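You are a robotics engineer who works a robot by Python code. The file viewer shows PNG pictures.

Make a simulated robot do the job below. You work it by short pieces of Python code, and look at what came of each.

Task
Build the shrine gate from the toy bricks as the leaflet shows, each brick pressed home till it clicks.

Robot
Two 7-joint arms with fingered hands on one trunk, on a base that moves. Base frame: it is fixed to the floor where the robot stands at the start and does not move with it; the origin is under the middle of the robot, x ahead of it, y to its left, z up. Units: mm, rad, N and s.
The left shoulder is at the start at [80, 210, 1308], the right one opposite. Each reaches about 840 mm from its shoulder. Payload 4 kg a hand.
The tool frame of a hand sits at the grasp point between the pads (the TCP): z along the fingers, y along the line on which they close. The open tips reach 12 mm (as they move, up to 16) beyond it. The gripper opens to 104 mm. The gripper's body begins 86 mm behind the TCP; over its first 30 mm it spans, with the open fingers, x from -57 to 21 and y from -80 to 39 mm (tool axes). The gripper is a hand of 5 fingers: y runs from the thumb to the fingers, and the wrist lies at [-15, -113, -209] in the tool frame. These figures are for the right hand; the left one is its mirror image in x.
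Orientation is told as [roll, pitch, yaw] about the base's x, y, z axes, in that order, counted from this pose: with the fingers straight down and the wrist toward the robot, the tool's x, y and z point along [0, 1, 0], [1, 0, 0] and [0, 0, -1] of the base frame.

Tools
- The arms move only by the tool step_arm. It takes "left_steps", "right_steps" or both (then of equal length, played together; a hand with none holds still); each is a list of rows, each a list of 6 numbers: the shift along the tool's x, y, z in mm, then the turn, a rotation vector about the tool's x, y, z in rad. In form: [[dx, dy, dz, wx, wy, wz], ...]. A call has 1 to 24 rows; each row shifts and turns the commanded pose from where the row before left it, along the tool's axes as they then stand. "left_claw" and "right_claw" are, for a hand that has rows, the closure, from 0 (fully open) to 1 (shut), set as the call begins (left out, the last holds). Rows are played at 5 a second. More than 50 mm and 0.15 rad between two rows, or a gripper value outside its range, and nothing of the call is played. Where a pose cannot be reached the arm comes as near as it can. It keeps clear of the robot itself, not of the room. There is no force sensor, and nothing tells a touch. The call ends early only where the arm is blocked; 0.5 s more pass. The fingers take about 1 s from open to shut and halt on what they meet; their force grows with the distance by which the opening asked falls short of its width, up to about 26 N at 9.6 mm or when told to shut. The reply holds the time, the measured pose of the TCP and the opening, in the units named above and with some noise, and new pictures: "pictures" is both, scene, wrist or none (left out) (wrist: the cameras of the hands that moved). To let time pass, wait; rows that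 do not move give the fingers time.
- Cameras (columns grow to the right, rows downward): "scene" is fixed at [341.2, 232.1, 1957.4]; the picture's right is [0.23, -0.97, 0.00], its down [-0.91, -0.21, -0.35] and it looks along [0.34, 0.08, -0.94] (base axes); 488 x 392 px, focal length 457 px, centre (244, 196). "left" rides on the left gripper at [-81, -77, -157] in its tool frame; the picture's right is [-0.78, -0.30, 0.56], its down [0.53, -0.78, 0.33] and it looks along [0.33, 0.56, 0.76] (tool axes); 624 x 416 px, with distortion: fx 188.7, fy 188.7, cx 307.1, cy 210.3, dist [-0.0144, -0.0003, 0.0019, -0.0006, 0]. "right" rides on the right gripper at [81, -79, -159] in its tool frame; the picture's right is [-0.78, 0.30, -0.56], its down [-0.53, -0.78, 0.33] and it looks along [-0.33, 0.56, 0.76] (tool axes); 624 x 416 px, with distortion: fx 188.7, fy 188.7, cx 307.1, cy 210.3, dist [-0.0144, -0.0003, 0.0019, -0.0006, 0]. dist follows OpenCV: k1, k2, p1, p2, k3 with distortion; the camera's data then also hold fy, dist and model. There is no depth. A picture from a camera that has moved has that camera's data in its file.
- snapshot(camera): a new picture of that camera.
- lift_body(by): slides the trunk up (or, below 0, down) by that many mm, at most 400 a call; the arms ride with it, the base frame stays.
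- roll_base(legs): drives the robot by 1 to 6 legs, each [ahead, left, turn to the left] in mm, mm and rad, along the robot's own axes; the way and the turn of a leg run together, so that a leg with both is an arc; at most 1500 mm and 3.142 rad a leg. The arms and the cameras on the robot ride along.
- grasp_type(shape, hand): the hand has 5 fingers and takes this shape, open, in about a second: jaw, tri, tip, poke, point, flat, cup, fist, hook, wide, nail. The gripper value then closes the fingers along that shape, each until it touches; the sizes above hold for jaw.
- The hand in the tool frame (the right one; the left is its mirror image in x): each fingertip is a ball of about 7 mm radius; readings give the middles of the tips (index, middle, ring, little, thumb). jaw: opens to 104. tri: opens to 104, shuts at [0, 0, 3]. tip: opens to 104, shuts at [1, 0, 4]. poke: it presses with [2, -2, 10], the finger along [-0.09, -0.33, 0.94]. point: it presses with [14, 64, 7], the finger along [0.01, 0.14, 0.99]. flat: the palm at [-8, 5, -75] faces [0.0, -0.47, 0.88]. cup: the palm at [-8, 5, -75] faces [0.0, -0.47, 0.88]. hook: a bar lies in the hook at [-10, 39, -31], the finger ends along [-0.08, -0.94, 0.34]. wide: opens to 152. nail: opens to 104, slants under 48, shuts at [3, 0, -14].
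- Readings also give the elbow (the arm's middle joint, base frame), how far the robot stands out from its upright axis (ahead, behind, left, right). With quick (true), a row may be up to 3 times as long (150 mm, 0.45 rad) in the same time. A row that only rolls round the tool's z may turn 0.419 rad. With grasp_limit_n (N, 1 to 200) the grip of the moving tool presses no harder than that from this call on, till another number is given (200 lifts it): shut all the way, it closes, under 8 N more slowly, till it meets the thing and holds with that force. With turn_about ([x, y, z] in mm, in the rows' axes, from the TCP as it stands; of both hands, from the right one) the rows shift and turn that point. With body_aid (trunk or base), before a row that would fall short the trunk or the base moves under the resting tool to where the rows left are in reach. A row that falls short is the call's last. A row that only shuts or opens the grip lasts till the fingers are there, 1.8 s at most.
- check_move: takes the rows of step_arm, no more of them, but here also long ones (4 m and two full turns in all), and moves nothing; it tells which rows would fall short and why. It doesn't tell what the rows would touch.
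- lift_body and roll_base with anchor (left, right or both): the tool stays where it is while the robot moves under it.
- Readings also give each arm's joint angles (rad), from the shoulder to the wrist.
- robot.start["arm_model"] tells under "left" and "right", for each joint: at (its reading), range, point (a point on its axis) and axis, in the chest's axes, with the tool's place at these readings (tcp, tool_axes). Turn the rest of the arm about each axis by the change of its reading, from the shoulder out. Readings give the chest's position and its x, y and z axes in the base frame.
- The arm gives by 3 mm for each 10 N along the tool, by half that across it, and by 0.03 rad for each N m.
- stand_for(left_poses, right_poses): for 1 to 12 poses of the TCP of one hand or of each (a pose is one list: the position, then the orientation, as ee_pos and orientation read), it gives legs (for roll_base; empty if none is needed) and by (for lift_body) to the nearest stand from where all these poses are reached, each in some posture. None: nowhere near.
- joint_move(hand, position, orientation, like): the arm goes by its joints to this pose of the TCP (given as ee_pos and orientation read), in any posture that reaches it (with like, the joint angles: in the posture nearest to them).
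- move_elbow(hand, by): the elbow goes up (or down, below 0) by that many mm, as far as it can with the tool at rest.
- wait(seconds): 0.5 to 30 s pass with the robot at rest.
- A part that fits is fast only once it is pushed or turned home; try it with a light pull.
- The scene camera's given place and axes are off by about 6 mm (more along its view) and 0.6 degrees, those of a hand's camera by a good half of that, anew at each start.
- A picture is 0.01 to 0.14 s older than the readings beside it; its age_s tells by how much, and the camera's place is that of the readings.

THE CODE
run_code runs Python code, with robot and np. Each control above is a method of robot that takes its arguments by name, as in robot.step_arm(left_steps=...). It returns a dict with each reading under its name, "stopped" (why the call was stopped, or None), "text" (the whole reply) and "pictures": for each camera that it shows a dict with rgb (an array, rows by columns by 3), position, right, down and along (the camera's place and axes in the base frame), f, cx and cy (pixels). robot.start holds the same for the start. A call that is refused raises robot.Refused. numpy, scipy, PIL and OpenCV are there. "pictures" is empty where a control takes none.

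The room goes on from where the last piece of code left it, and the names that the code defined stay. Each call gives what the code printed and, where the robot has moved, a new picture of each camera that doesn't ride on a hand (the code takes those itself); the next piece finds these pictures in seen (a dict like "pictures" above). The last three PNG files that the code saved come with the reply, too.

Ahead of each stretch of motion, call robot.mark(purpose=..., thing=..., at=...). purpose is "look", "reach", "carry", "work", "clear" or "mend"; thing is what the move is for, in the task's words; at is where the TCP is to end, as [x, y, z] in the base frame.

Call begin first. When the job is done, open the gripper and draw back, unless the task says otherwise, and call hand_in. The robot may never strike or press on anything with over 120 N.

Request:
begin()

```text
The code runs in /workdir/runs/start0.
time: 0.0
left_ee_pos: [294.9, 348.6, 1203.2]
left_orientation: [-0.002, 0.003, -0.001]
left_grip_width: 103.7
left_shape: jaw
left_fingertips: [[-6.0, 57.8, 2.9], [10.8, 58.8, 3.4], [28.1, 59.5, -0.6], [42.6, 56.7, -19.2], [0.2, -58.7, 2.2]]
left_joint angles: [-1.463, -1.161, 2.499, 2.297, 1.541, -1.937, 0.351]
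left_elbow: [39.1, 475.3, 1174.1]
right_ee_pos: [480.6, -19.2, 1181.6]
right_orientation: [-0.003, 0.0, -0.001]
right_grip_width: 103.4
right_shape: jaw
right_fingertips: [[6.0, 57.5, 4.0], [-11.2, 59.4, 3.3], [-27.9, 59.4, 0.1], [-43.0, 57.5, -19.6], [-0.1, -59.3, 2.2]]
right_joint angles: [-0.908, 0.99, 0.454, 1.789, -0.744, -1.946, -0.028]
right_elbow: [220.0, -14.1, 1131.5]
trunk travel left (down, up): [-683.0, 157.0]
robot x, y, heading: [0.6, -0.9, 0.002]
stands out: [557.0, 270.0, 542.0, 298.0]
chest position: [0.8, 2.1, 1307.9]
chest axes: [[1.0, 0.0, -0.0017], [0.0, 1.0, -0.0016], [0.0017, 0.0016, 1.0]]
at 0 s; pictures: scene
```

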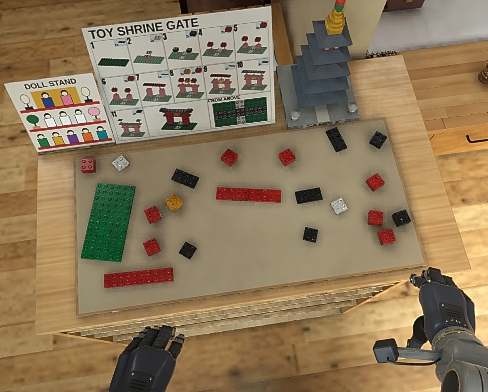

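```python
from PIL import Image
import cv2
print(robot.start.keys())
for k,v in robot.start.items():
    if k not in('pictures','text'): print(k, v)
pics={}
for c in ['scene','left','right']:
    r=robot.snapshot(camera=c)
    p=r['pictures'][c]
    pics[c]=p
    print(c,{k:v for k,v in p.items() if k!='rgb'})
    im=Image.fromarray(p['rgb']); im=im.resize((im.width*2,im.height*2),Image.LANCZOS); im.save(f'{c}0.png')
```

```text
dict_keys(['stopped', 'text', 'time', 'left_ee_pos', 'left_orientation', 'left_grip_width', 'left_shape', 'left_fingertips', 'left_joint angles', 'left_elbow', 'right_ee_pos', 'right_orientation', 'right_grip_width', 'right_shape', 'right_fingertips', 'right_joint angles', 'right_elbow', 'trunk travel left (down, up)', 'robot x, y, heading', 'stands out', 'chest position', 'chest axes', 'pictures', 'arm_model'])
stopped None
time 0.0
left_ee_pos [294.9, 348.6, 1203.2]
left_orientation [-0.002, 0.003, -0.001]
left_grip_width 103.7
left_shape jaw
left_fingertips [[-6.0, 57.8, 2.9], [10.8, 58.8, 3.4], [28.1, 59.5, -0.6], [42.6, 56.7, -19.2], [0.2, -58.7, 2.2]]
left_joint angles [-1.463, -1.161, 2.499, 2.297, 1.541, -1.937, 0.351]
left_elbow [39.1, 475.3, 1174.1]
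right_ee_pos [480.6, -19.2, 1181.6]
right_orientation [-0.003, 0.0, -0.001]
right_grip_width 103.4
right_shape jaw
right_fingertips [[6.0, 57.5, 4.0], [-11.2, 59.4, 3.3], [-27.9, 59.4, 0.1], [-43.0, 57.5, -19.6], [-0.1, -59.3, 2.2]]
right_joint angles [-0.908, 0.99, 0.454, 1.789, -0.744, -1.946, -0.028]
right_elbow [220.0, -14.1, 1131.5]
trunk travel left (down, up) [-683.0, 157.0]
robot x, y, heading [0.6, -0.9, 0.002]
stands out [557.0, 270.0, 542.0, 298.0]
chest position [0.8, 2.1, 1307.9]
chest axes [[1.0, 0.0, -0.0017], [0.0, 1.0, -0.0016], [0.0017, 0.0016, 1.0]]
arm_model {'left': {'at': [-1.46259, -1.16134, 2.49931, 2.29633, 1.5406, -1.93662, 0.35011], 'range': [[-1.8675, 1.8675], [-1.15192, 2.16421], [-2.56563, 2.56563], [0.03491, 2.56563], [-2.86234, 2.86234], [-2.00713, 2.00713], [-3.00197, 3.00197]], 'point': [[77.7, 207.8, 70.6], [77.8, 207.9, 0.6], [68.9, 290.0, -35.1], [37.1, 474.1, -133.2], [77.6, 424.5, -58.9], [176.4, 359.0, 107.2], [218.6, 359.1, 51.3]], 'axis': [[-0.0017, -0.0016, 1.0], [-0.9942, -0.1079, -0.0019], [0.0983, -0.9126, 0.3968], [0.8227, -0.1498, -0.5484], [-0.4841, 0.3211, -0.814], [-0.2731, -0.9392, -0.2081], [-0.6032, -0.0013, 0.7976]], 'slides': [False, False, False, False, False, False, False], 'tcp': [290.2, 344.4, -101.9], 'tool_axes': [[-0.0005, 1.0, 0.0013], [1.0, 0.0005, 0.0017], [0.0017, 0.0013, -1.0]]}, 'right': {'at': [-0.90827, 0.98978, 0.45413, 1.78984, -0.74351, -1.94552, -0.02845], 'range': [[-1.8675, 1.8675], [-1.15192, 2.16421], [-2.56563, 2.56563], [0.03491, 2.56563], [-2.86234, 2.86234], [-2.00713, 2.00713], [-3.00197, 3.00197]], 'point': [[77.7, -212.2, 69.9], [77.8, -212.1, -0.1], [124.1, -152.7, -49.3], [219.3, -16.5, -179.3], [256.5, -32.6, -89.9], [362.7, -38.4, 84.1], [404.9, -38.3, 28.3]], 'axis': [[0.0017, 0.0016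, -1.0], [0.7884, -0.6151, 0.0003], [0.5151, 0.6599, -0.547], [0.561, -0.742, -0.367], [0.5207, -0.0283, 0.8533], [-0.0226, -0.9996, -0.0194], [0.6037, 0.0018, -0.7972]], 'slides': [False, False, False, False, False, False, False], 'tcp': [476.6, -22.9, -124.8], 'tool_axes': [[0.0, 1.0, 0.0022], [1.0, 0.0, 0.0024], [0.0024, 0.0022, -1.0]]}}
scene {'position': array([ 341.2,  232.1, 1957.4]), 'right': array([ 0.2268, -0.9739,  0.    ]), 'down': array([-0.9137, -0.2128, -0.3463]), 'along': array([ 0.3373,  0.0786, -0.9381]), 'f': 456.7, 'cx': 244.0, 'cy': 196.0, 'age_s': 0.071}
left {'position': array([ 218.3,  267. , 1362. ]), 'right': array([-0.2971, -0.7782, -0.5533]), 'down': array([-0.7782,  0.5332, -0.3319]), 'along': array([ 0.5533,  0.332 , -0.764 ]), 'f': 188.7, 'cx': 307.1, 'cy': 210.3, 'fy': 188.7, 'dist': array([-0.0144, -0.0003,  0.0019, -0.0006,  0.    ]), 'model': 'radial', 'age_s': 0.066}
right {'position': array([ 402.6,   63. , 1339.5]), 'right': array([ 0.2964, -0.776 ,  0.5566]), 'down': array([-0.7774, -0.5346, -0.3314]), 'along': array([ 0.5548, -0.3345, -0.7618]), 'f': 188.7, 'cx': 307.1, 'cy': 210.3, 'fy': 188.7, 'dist': array([-0.0144, -0.0003,  0.0019, -0.0006,  0.    ]), 'model': 'radial', 'age_s': 0.091}
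at 0 s; pictures: scene0.png, left0.png, right0.png
```

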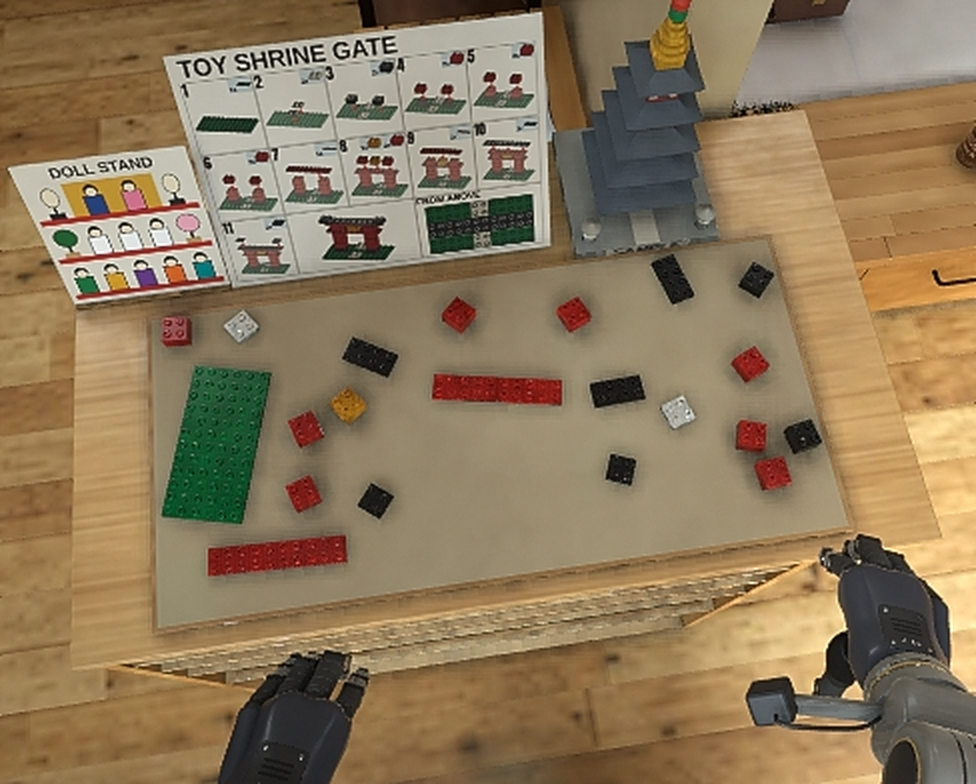

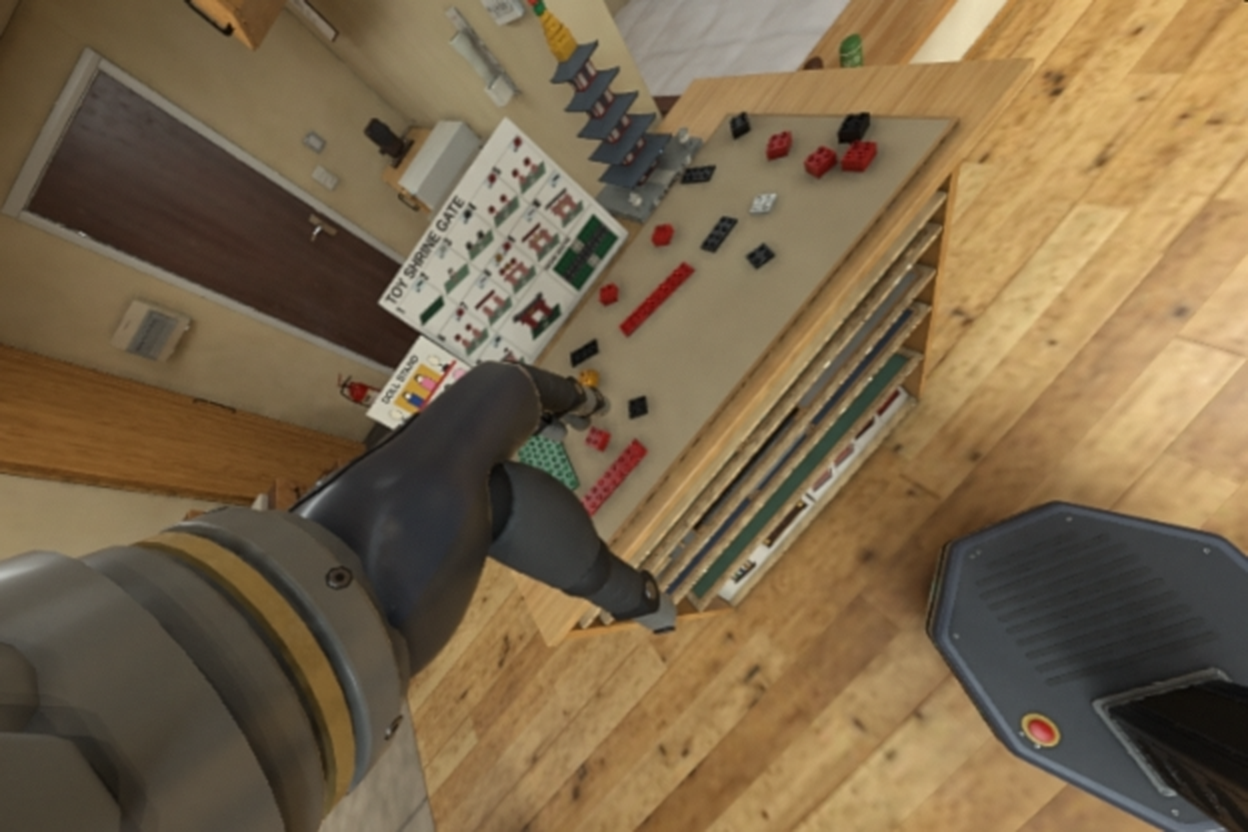

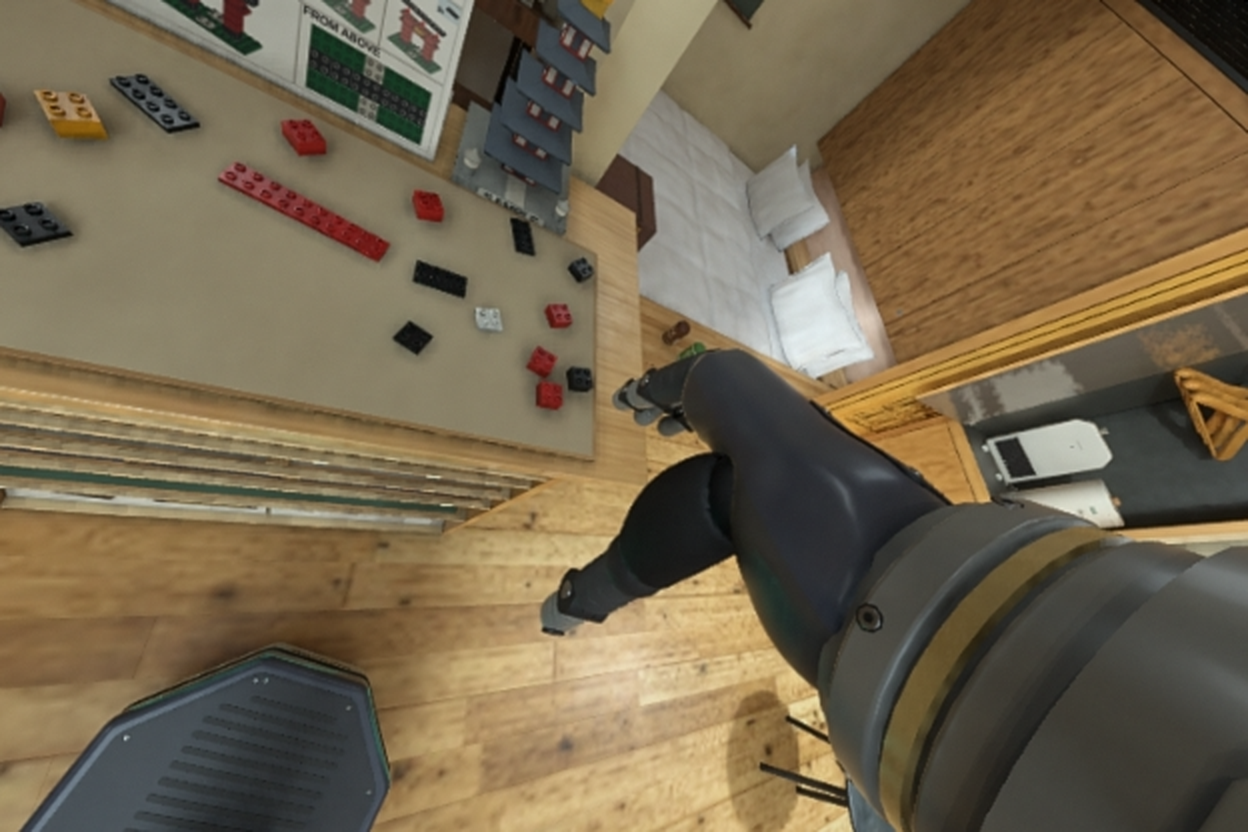

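```python
def avg(c,n=8):
    ps=[robot.snapshot(camera=c)['pictures'][c] for _ in range(n)]
    p=dict(ps[-1]); p['rgb']=np.mean([q['rgb'].astype(float) for q in ps],0)
    return p
def crop(p,box,s,name,gamma=1):
    a=np.clip(p['rgb'] if isinstance(p,dict) else p,0,255)
    a=(255*(a/255.)**gamma).astype(np.uint8)
    im=Image.fromarray(a).crop(box); im=im.resize((int(im.width*s),int(im.height*s)),Image.BICUBIC); im.save(name)
S0=avg('scene',12)
crop(S0,(75,0,285,150),7,'a.png')
crop(S0,(60,110,250,320),6,'b.png',0.7)
crop(S0,(240,110,430,320),6,'c.png',0.7)
print(robot.wait.__doc__)
```

```text
None
at 0 s; pictures: a.png, b.png, c.png
```

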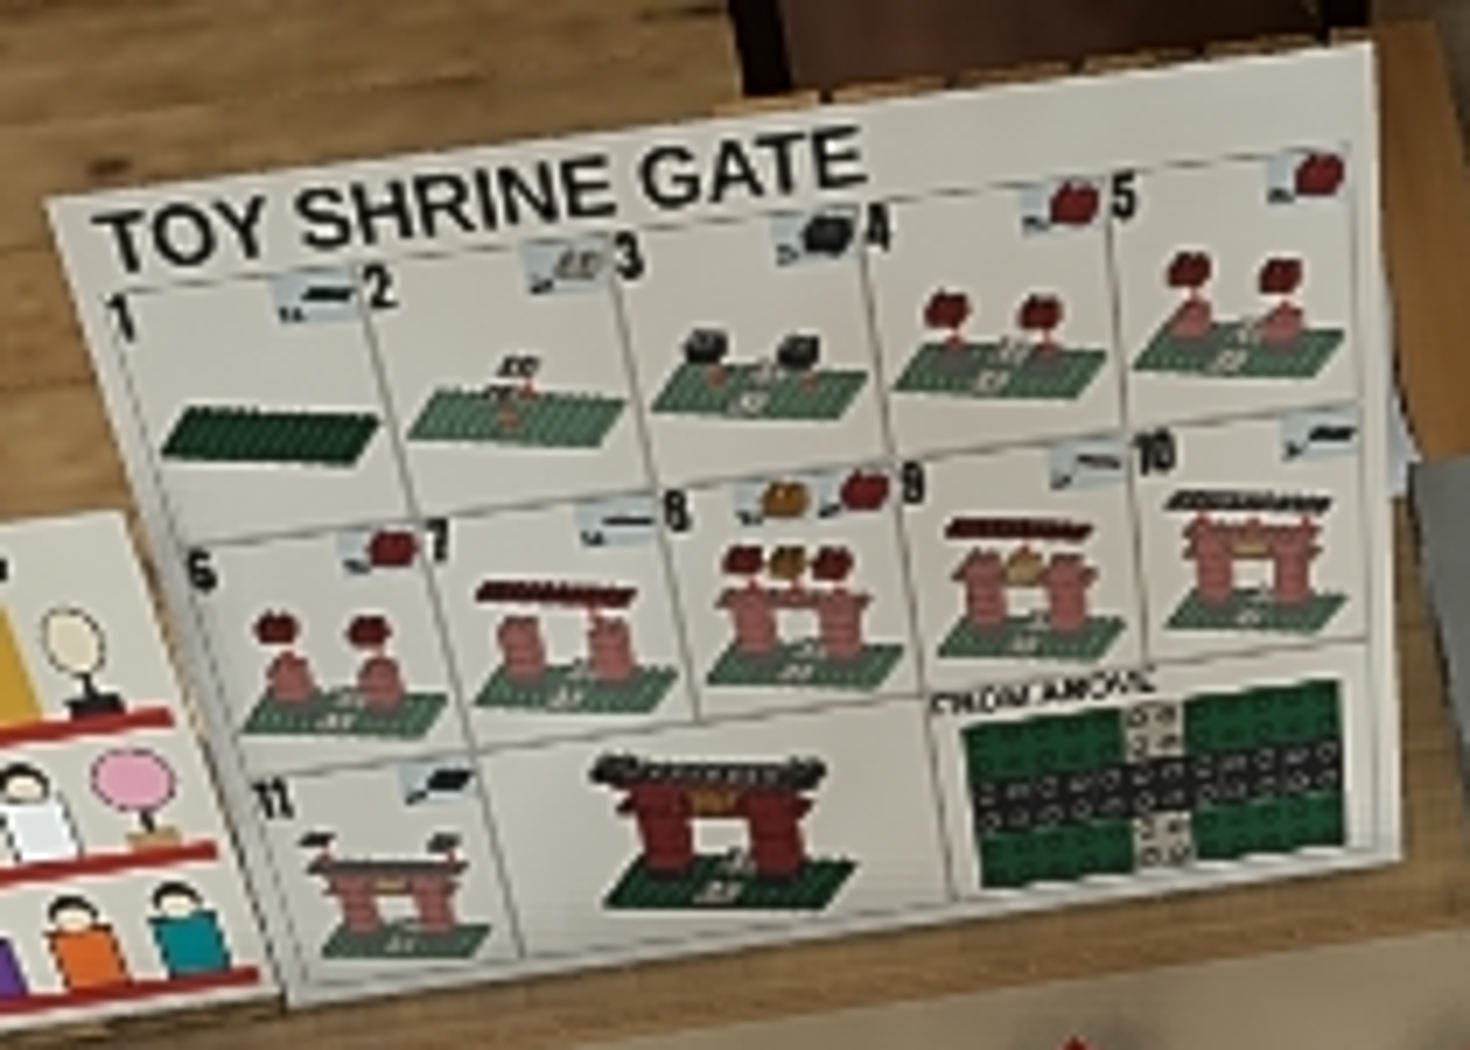

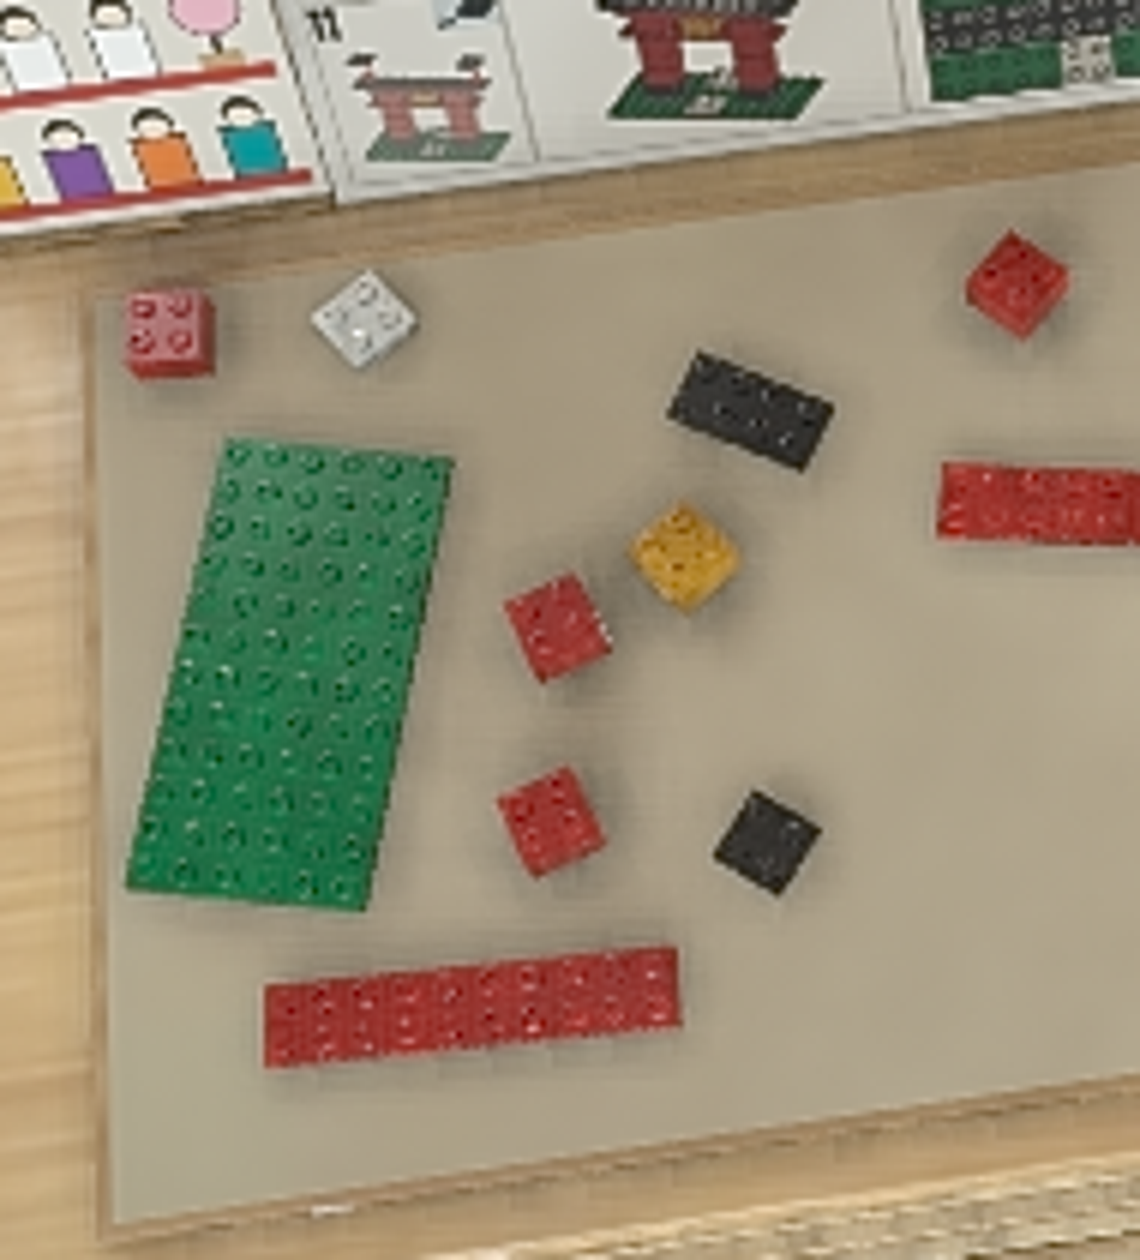

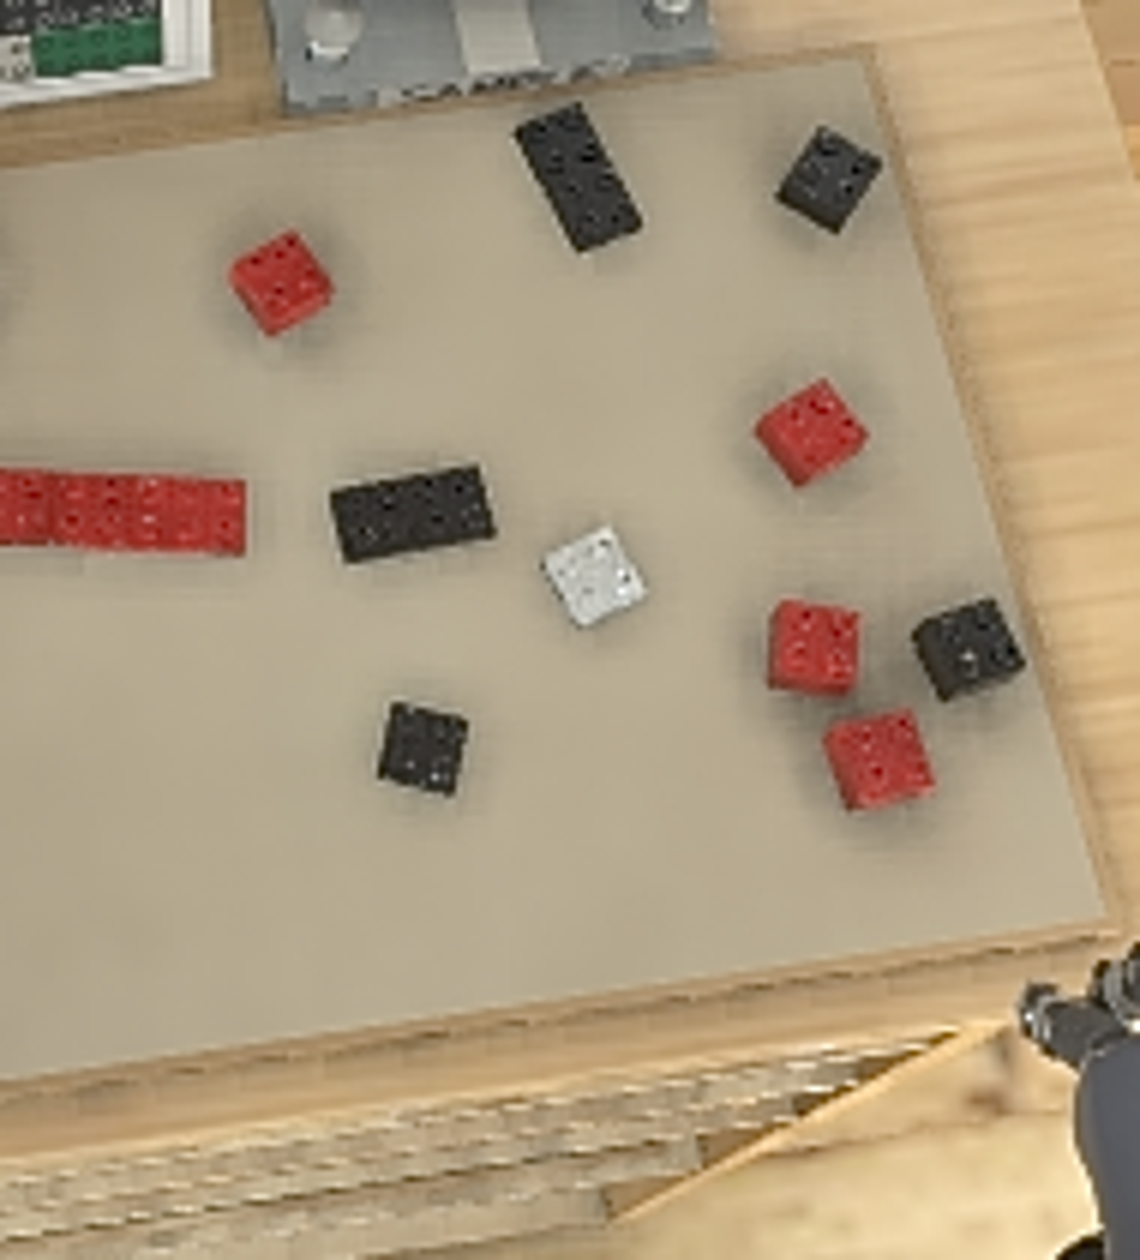

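```python
import time
L0=avg('left',6); R0=avg('right',6)
from scipy.spatial.transform import Rotation as Rot
from scipy.optimize import least_squares
def camR(p): return np.array([p['right'],p['down'],p['along']],float)
def proj(p,X):
    X=np.asarray(X,float); c=(X-p['position'])@camR(p).T
    x=c[...,0]/c[...,2]; y=c[...,1]/c[...,2]
    if 'dist' in p:
        k1,k2,p1,p2,k3=p['dist']; r2=x*x+y*y; d=1+k1*r2+k2*r2*r2+k3*r2**3
        x,y=x*d+2*p1*x*y+p2*(r2+2*x*x), y*d+p1*(r2+2*y*y)+2*p2*x*y
    return np.stack([p['f']*x+p['cx'],p.get('fy',p['f'])*y+p['cy']],-1)
def ray(p,uv):
    uv=np.asarray(uv,float); xd=(uv[...,0]-p['cx'])/p['f']; yd=(uv[...,1]-p['cy'])/p.get('fy',p['f'])
    x,y=xd.copy(),yd.copy()
    if 'dist' in p:
        k1,k2,p1,p2,k3=p['dist']
        for _ in range(12):
            r2=x*x+y*y; d=1+k1*r2+k2*r2*r2+k3*r2**3
            x,y=(xd-2*p1*x*y-p2*(r2+2*x*x))/d,(yd-p1*(r2+2*y*y)-2*p2*x*y)/d
    return np.stack([x,y,np.ones_like(x)],-1)@camR(p)
def onz(p,uv,z):
    d=ray(p,uv); t=(z-p['position'][2])/d[...,2]; return p['position']+d*t[...,None]
def tri(obs):
    A=np.zeros((3,3));b=np.zeros(3)
    for p,uv in obs:
        d=ray(p,uv); d/=np.linalg.norm(d); M=np.eye(3)-np.outer(d,d); A+=M; b+=M@p['position']
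    X=np.linalg.solve(A,b); return X,[np.round(proj(p,X)-uv,1) for p,uv in obs]
for n,s,l,r in [('white',(339,206),(382,101.5),(244,159.5)),('blk2',(310.5,234.5),(380.5,128),(206,168.5)),('blk4',(309,195),(359.5,117),(220,139)),('matFR',(424,263),(477,60),(296,228)),('blk4b',(184.8,178.5),(292,176),(77.5,51))]:
    print(n,tri([(S0,s),(L0,l),(R0,r)]))
crop(L0,(180,40,330,200),7,'a.png')
crop(R0,(0,0,312,208),4.5,'b.png')
```

```text
white (array([749.41674404,  93.45709754, 891.71085776]), [array([-2.7,  0.4]), array([-0.5, -0.7]), array([1.9, 1.4])])
blk2 (array([660.85730418, 149.04676611, 892.08660135]), [array([-2.9,  0.7]), array([-0.4, -0.9]), array([2.4, 1.3])])
blk4 (array([760.2571243 , 171.30344333, 891.00513967]), [array([-3. ,  0.7]), array([-0.5, -1. ]), array([2.3, 1.7])])
matFR (array([ 661.16319349, -131.05513511,  878.18672319]), [array([-1.7, -0.6]), array([-0.4,  0. ]), array([1.1, 1.1])])
blk4b (array([729.44784227, 478.42620841, 897.96619354]), [array([-1.4,  1.4]), array([-0.8, -0.6]), array([3.1, 1.8])])
at 0 s; pictures: a.png, b.png
```

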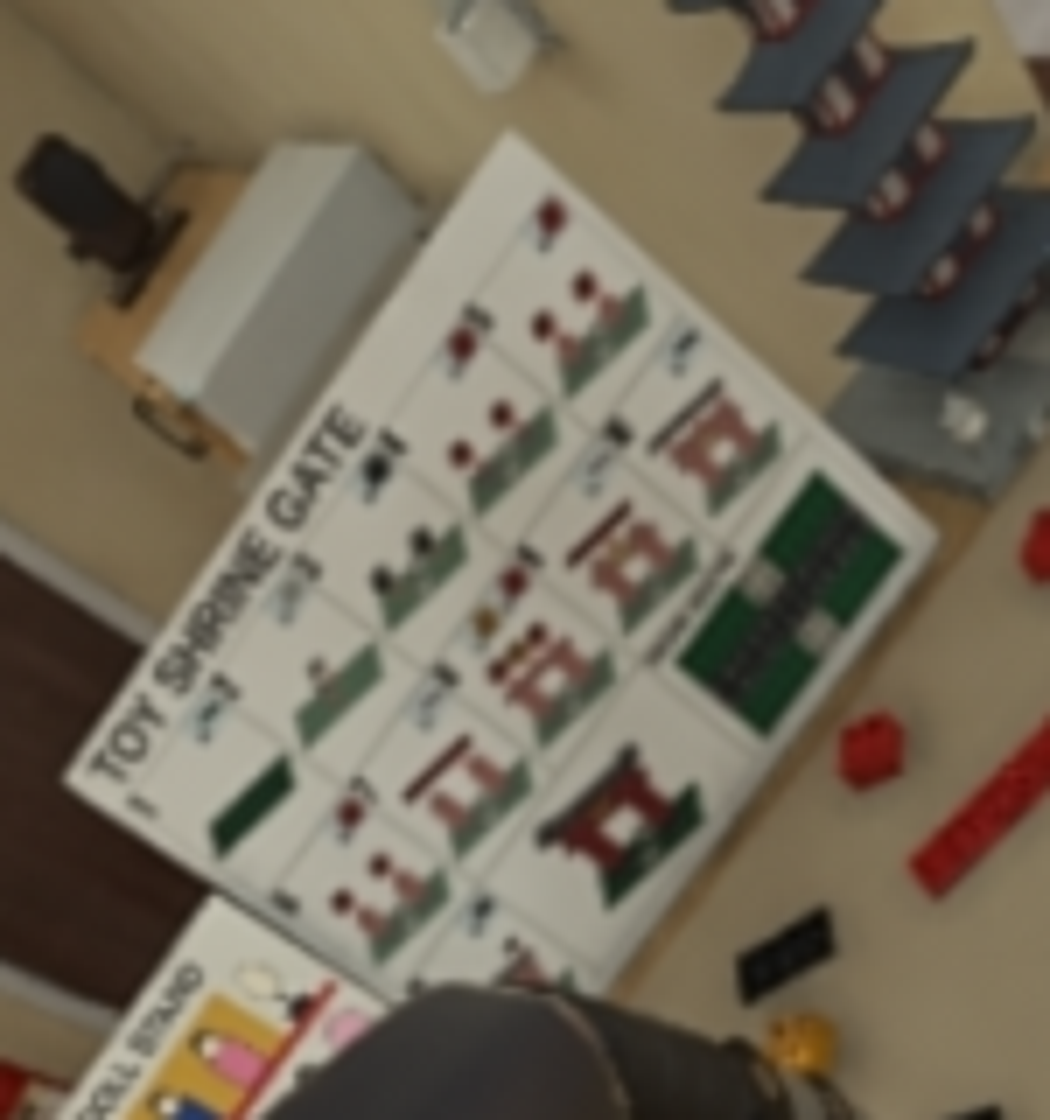

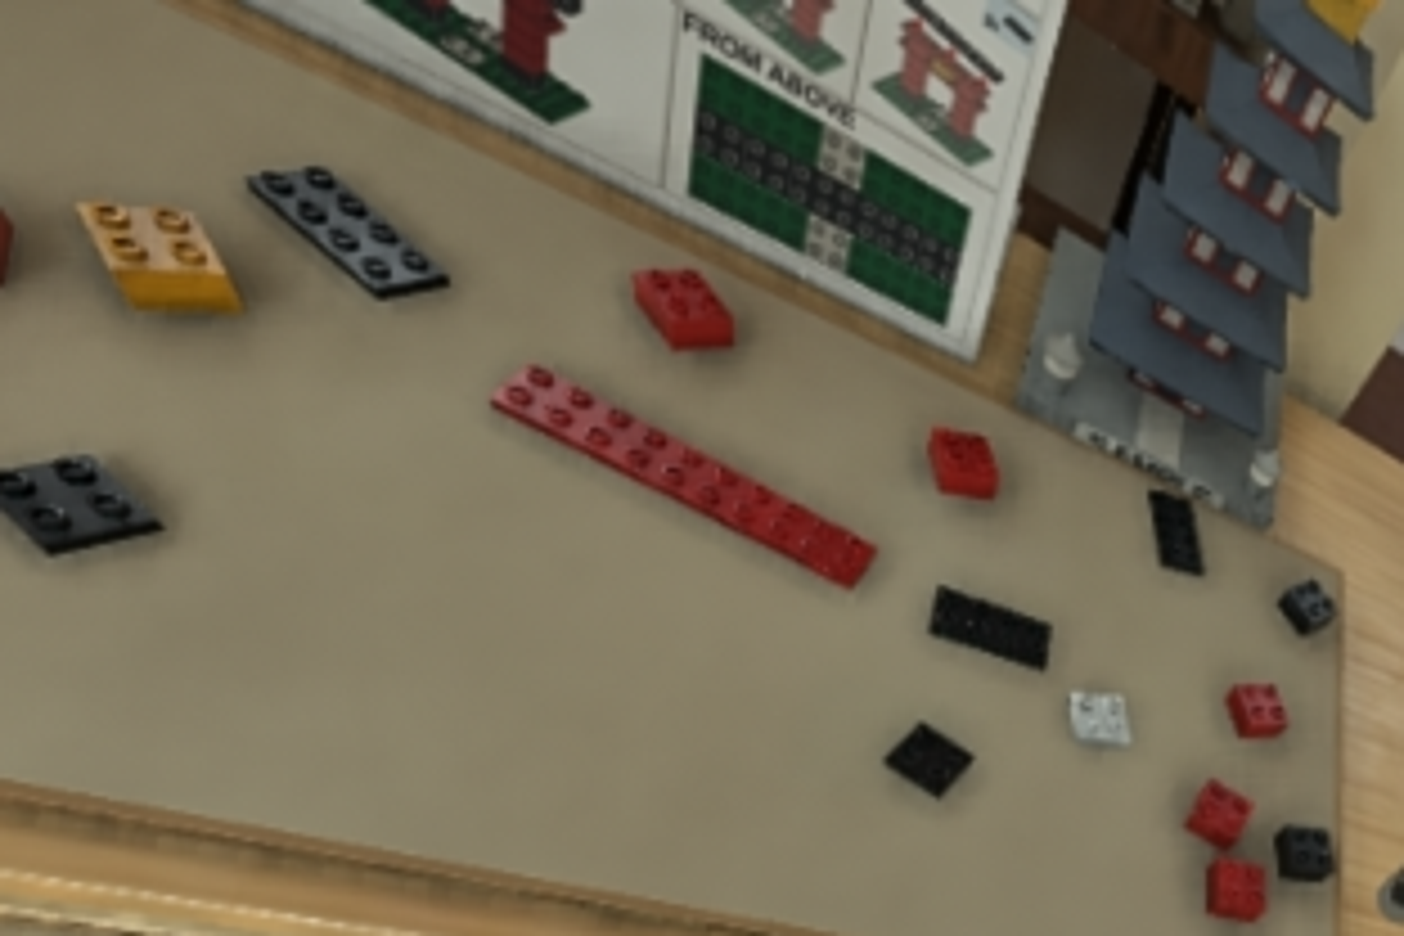

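```python
from PIL import ImageDraw
def ortho(p,z,x0,x1,y0,y1,s,name=None,grid=None,gamma=0.8):
    xs=x1-(np.arange(int((x1-x0)*s))+.5)/s; ys=y1-(np.arange(int((y1-y0)*s))+.5)/s
    X,Y=np.meshgrid(xs,ys,indexing='ij'); P=np.stack([X,Y,np.full_like(X,z)],-1)
    uv=proj(p,P).astype(np.float32)
    a=cv2.remap(p['rgb'].astype(np.float32),uv[...,0],uv[...,1],cv2.INTER_CUBIC)
    a=(255*(np.clip(a,0,255)/255)**gamma).astype(np.uint8); im=Image.fromarray(a)
    if grid:
        d=ImageDraw.Draw(im)
        for x in np.arange(np.ceil(x0/grid)*grid,x1,grid):
            d.line([(0,(x1-x)*s),(im.width,(x1-x)*s)],fill=(0,0,255),width=1); d.text((2,(x1-x)*s),str(int(x)),fill=(255,255,255))
        for y in np.arange(np.ceil(y0/grid)*grid,y1,grid):
            d.line([((y1-y)*s,0),((y1-y)*s,im.height)],fill=(0,0,255),width=1); d.text(((y1-y)*s+2,2),str(int(y)),fill=(255,255,255))
    if name: im.save(name)
    return im
ortho(S0,888,350,1150,-300,850,1.3,'a.png',100)
for nm,uv in [('leafTL',(82,28.5)),('leafTR',(271,6)),('leafBR',(275,123)),('leafBL',(116.5,143.5))]:
    print(nm,onz(S0,uv,880))
print(tri([(S0,(82,28.5)),(L0,(189,151))]),tri([(S0,(271,6)),(L0,(253,58.5))]),tri([(S0,(275,123)),(L0,(314,116)),(R0,(216.5,80))]))
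print(tri([(S0,(334,26)),(L0,(281,23))]))
```

```text
leafTL [1127.52107476  899.06682991  880.        ]
leafTR [1332.85039345  380.75127783  880.        ]
leafBR [949.91991186 288.86320051 880.        ]
leafBL [795.78890527 681.81390421 880.        ]
(array([ 940.28153391,  742.42657558, 1135.6115862 ]), [array([-0.8,  0.1]), array([ 0.3, -0.3])]) (array([1100.86220414,  348.76560811, 1131.9933456 ]), [array([-1.2, -0.2]), array([ 0.6, -0.6])]) (array([942.76853828, 293.65809017, 886.70306862]), [array([-2.2,  0.7]), array([-0.4, -0.7]), array([1.6, 1.4])])
(array([1063.83265209,  202.11625618, 1148.09849323]), [array([-1.9, -0.5]), array([ 1., -1.])])
at 0 s; pictures: a.png
```

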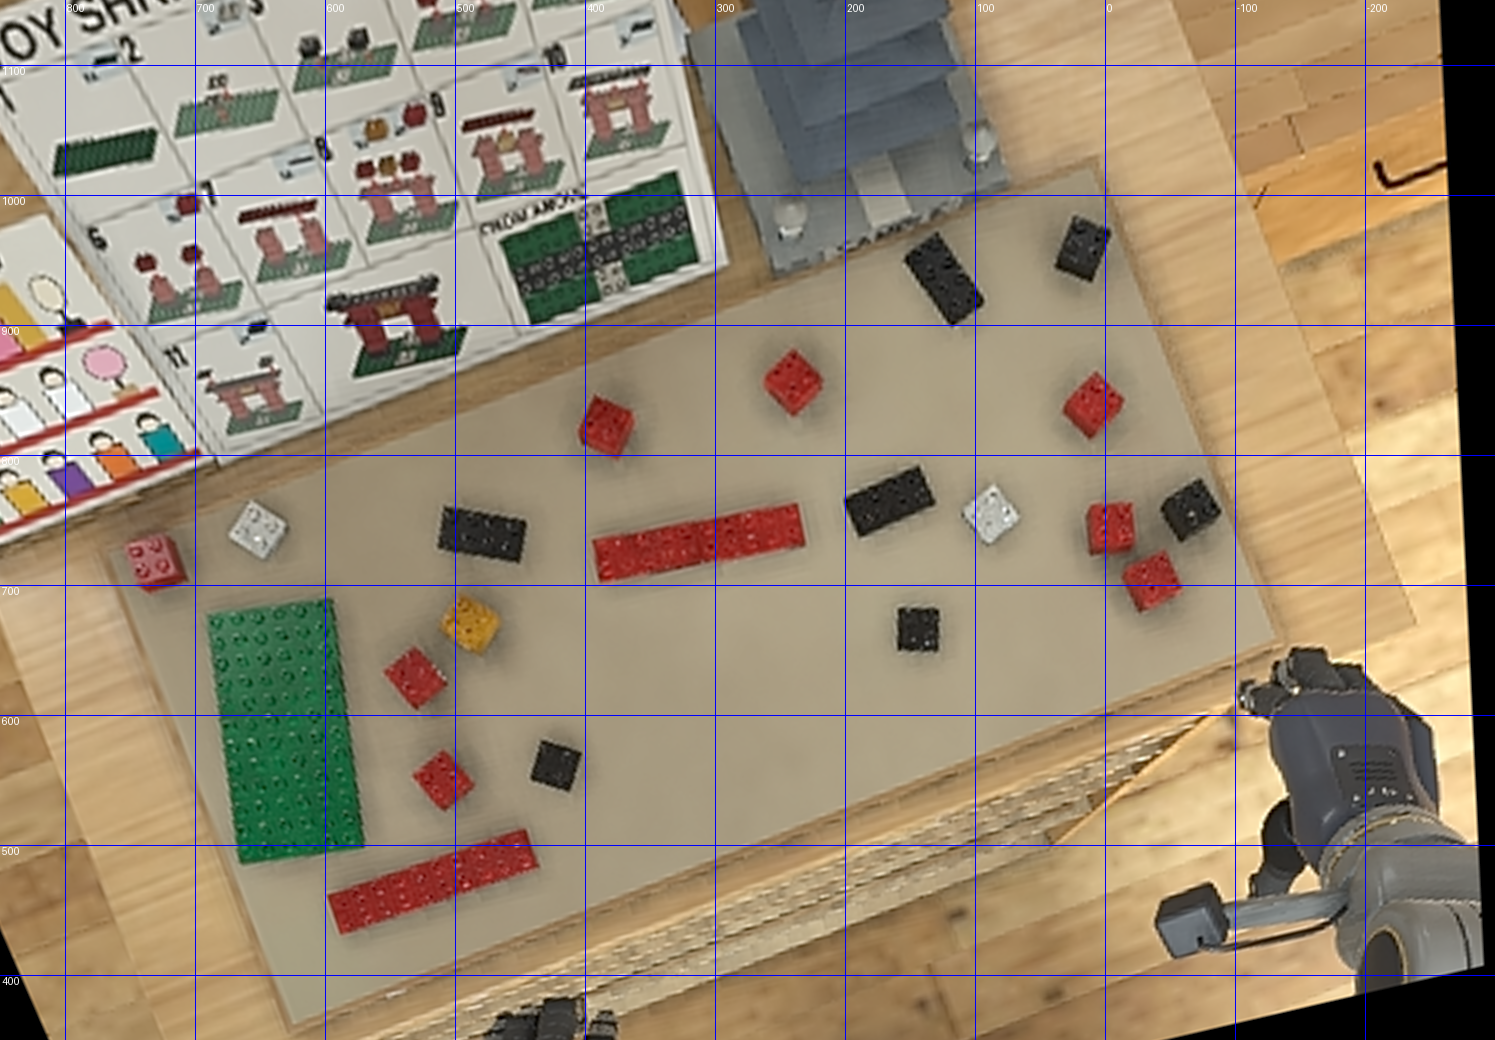

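```python
src=np.float32([(81.6,28.2),(271,5.5),(275.3,122.7),(116,143.6)])
W,H=1600,1200
Hm=cv2.getPerspectiveTransform(src-0.4,np.float32([(0,0),(W,0),(W,H),(0,H)]))
a=cv2.warpPerspective(S0['rgb'].astype(np.float32),Hm,(W,H),flags=cv2.INTER_CUBIC)
Image.fromarray((255*(np.clip(a,0,255)/200).clip(0,1)**0.7).astype(np.uint8)).save('a.png')
rs=[robot.snapshot(camera='right') for _ in range(10)]
print(rs[0].keys()); print(rs[0]['text'])
for r in rs: print(r['pictures']['right']['position'],r['pictures']['right']['along'],r.get('right_ee_pos'),r.get('time'))
print([m for m in dir(robot) if not m.startswith('_')])
```

```text
dict_keys(['stopped', 'text', 'taken', 'pictures'])
taken
[ 402.6   63.  1339.5] [ 0.5548 -0.3345 -0.7618] None None
[ 402.6   63.  1339.5] [ 0.5548 -0.3345 -0.7618] None None
[ 402.6   63.  1339.5] [ 0.5548 -0.3345 -0.7618] None None
[ 402.6   63.  1339.5] [ 0.5548 -0.3345 -0.7618] None None
[ 402.6   63.  1339.5] [ 0.5548 -0.3345 -0.7618] None None
[ 402.6   63.  1339.5] [ 0.5548 -0.3345 -0.7618] None None
[ 402.6   63.  1339.5] [ 0.5548 -0.3345 -0.7618] None None
[ 402.6   63.  1339.5] [ 0.5548 -0.3345 -0.7618] None None
[ 402.6   63.  1339.5] [ 0.5548 -0.3345 -0.7618] None None
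[ 402.6   63.  1339.5] [ 0.5548 -0.3345 -0.7618] None None
['Refused', 'start']
at 0 s; pictures: a.png
```

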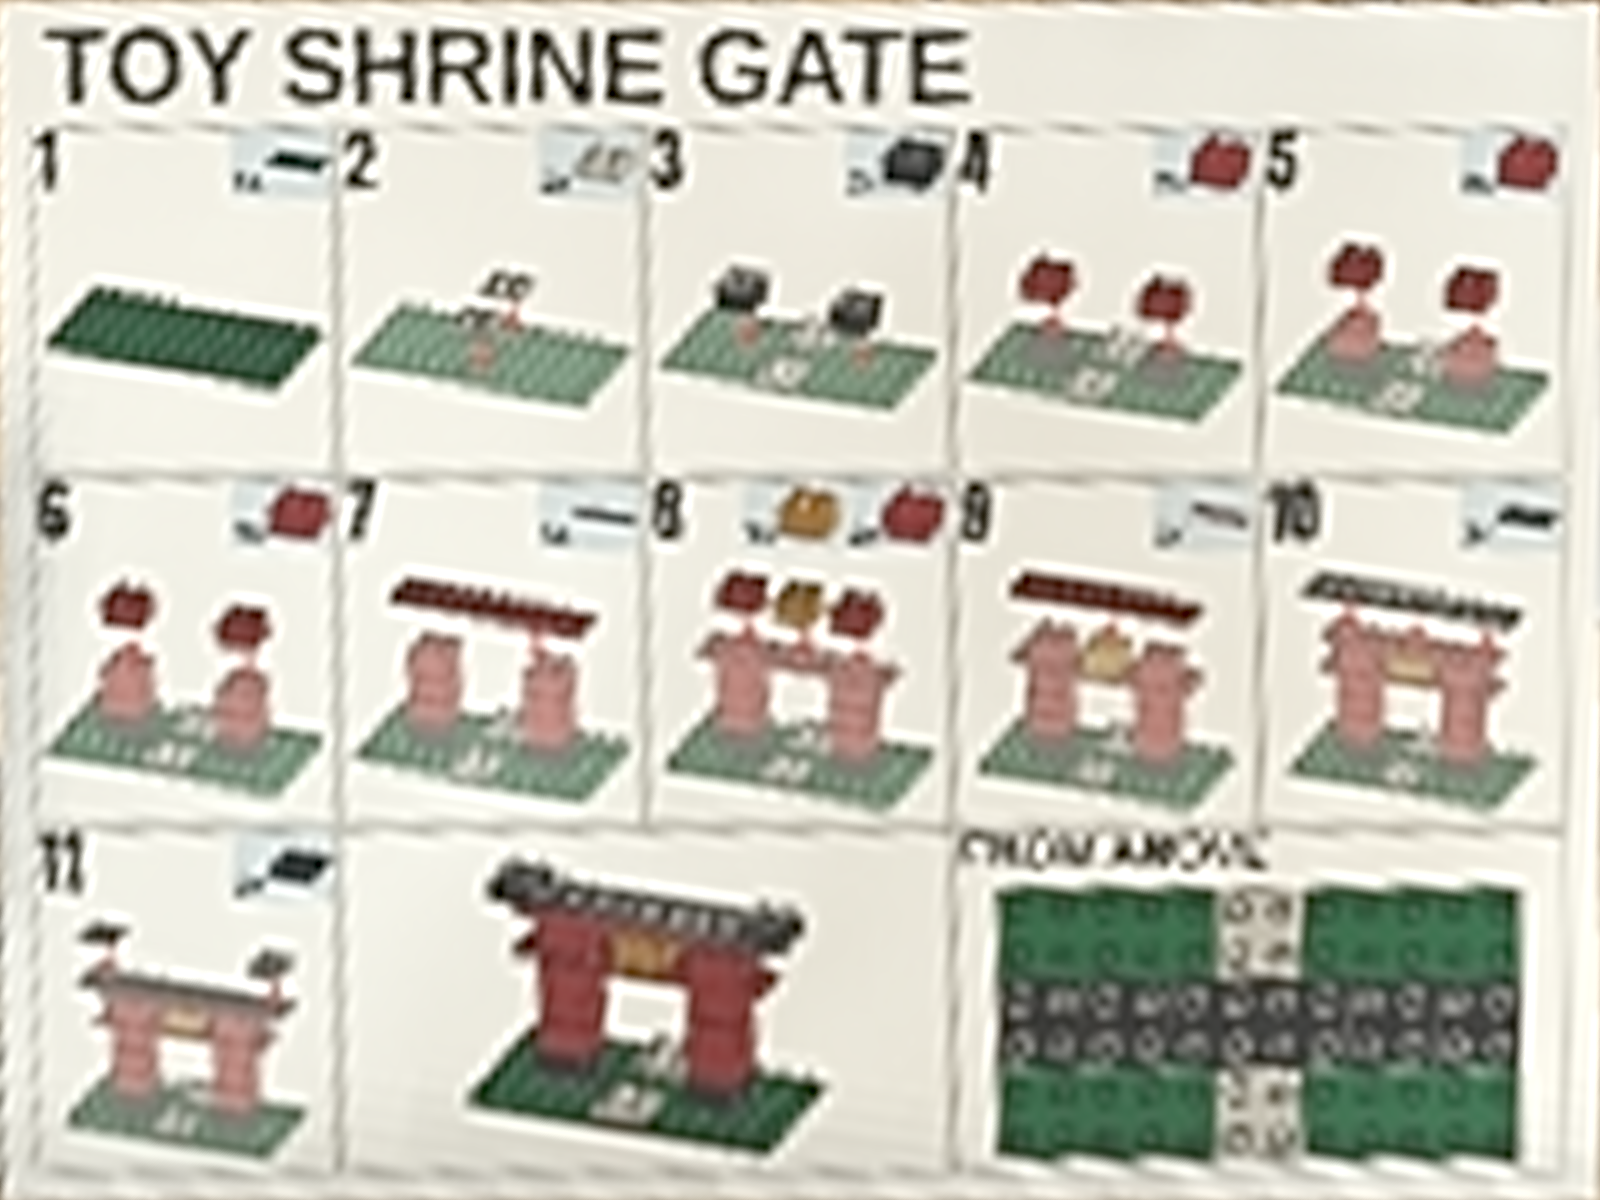

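```python
AM=robot.start['arm_model']
R0T=np.array([[0,1,0],[1,0,0],[0,0,-1]],float).T
def rpy2R(o): return Rot.from_euler('xyz',o).as_matrix()@R0T
def R2rpy(R): return Rot.from_matrix(R@R0T.T).as_euler('xyz')
def fk(h,q,pts=False):
    m=AM[h]; R=np.eye(3); t=np.zeros(3); P=[]
    for i in range(7):
        a=np.array(m['axis'][i]); a=a/np.linalg.norm(a); p=np.array(m['point'][i])
        P.append(R@p+t)
        Ri=Rot.from_rotvec(a*(q[i]-m['at'][i])).as_matrix()
        t=t+R@(p-Ri@p); R=R@Ri
    T=R@np.array(m['tcp'])+t; RT=R@np.array(m['tool_axes']).T
    return (T,RT,P) if pts else (T,RT)
def ik(h,p,R,q0,w=0.5):
    m=AM[h]; lo,hi=np.array(m['range']).T; mid=(lo+hi)/2; half=(hi-lo)/2
    def f(q):
        T,RT=fk(h,q); return np.r_[T-p,200*Rot.from_matrix(RT@R.T).as_rotvec(),w*((q-mid)/half)**3]
    s=least_squares(f,np.clip(q0,lo+1e-3,hi-1e-3),bounds=(lo,hi),max_nfev=80)
    return s.x,np.linalg.norm(s.fun[:6]),np.min(np.minimum(s.x-lo,hi-s.x))
for uv in [(464,316),(472,273),(529,251),(612,269),(500,376)]:
    print('base',onz(L0,uv,250).round(),onz(L0,uv,180).round())
for uv in [(137,323),(180,339),(195,391),(60,358)]:
    print('baseR',onz(R0,uv,250).round(),onz(R0,uv,180).round())
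print(tri([(L0,(529,251)),(R0,(137,323))]),tri([(L0,(472,273)),(R0,(60,358))]))
print('table FR',tri([(S0,(470,270)),(L0,(517,30)),(R0,(323,241))]))
print('floor',onz(L0,(461,200),0),onz(L0,(367,302),0),onz(R0,(221,266),0))
print('mat',[onz(S0,uv,885).round() for uv in [(79,314),(424,263),(383,119.5),(76,159)]])
```

```text
base [110. 249. 250.] [103. 248. 180.]
base [242. 121. 250.] [244. 112. 180.]
base [238. -95. 250.] [ 239. -118.  180.]
base [  95. -235.  250.] [  88. -267.  180.]
base [-92. 262. 250.] [-111.  262.  180.]
baseR [265. 101. 250.] [256. 104. 180.]
baseR [258. -76. 250.] [249. -85. 180.]
baseR [ 113. -233.  250.] [  94. -252.  180.]
baseR [114. 237. 250.] [ 96. 248. 180.]
(array([275.01650908,  68.12865296, 690.78634696]), [array([-24.6, -12.1]), array([-7.2, 24.7])]) (array([229.66223798, 173.13970235, 672.32928023]), [array([2.4, 0.7]), array([-0.2, -2.6])])
table FR (array([ 675.99653533, -242.798571  ,  866.30042689]), [array([-2.3, -2.1]), array([-0.8, -0.2]), array([1. , 2.4])])
floor [ 617.32648539 -118.68242037    0.        ] [316.71555137 691.69955469   0.        ] [ 630.55766749 -102.3587875     0.        ]
mat [array([361., 624., 885.]), array([ 659., -133.,  885.]), array([1023.,   10.,  885.]), array([728., 767., 885.])]
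at 0 s; pictures: none, as the robot has not moved
```

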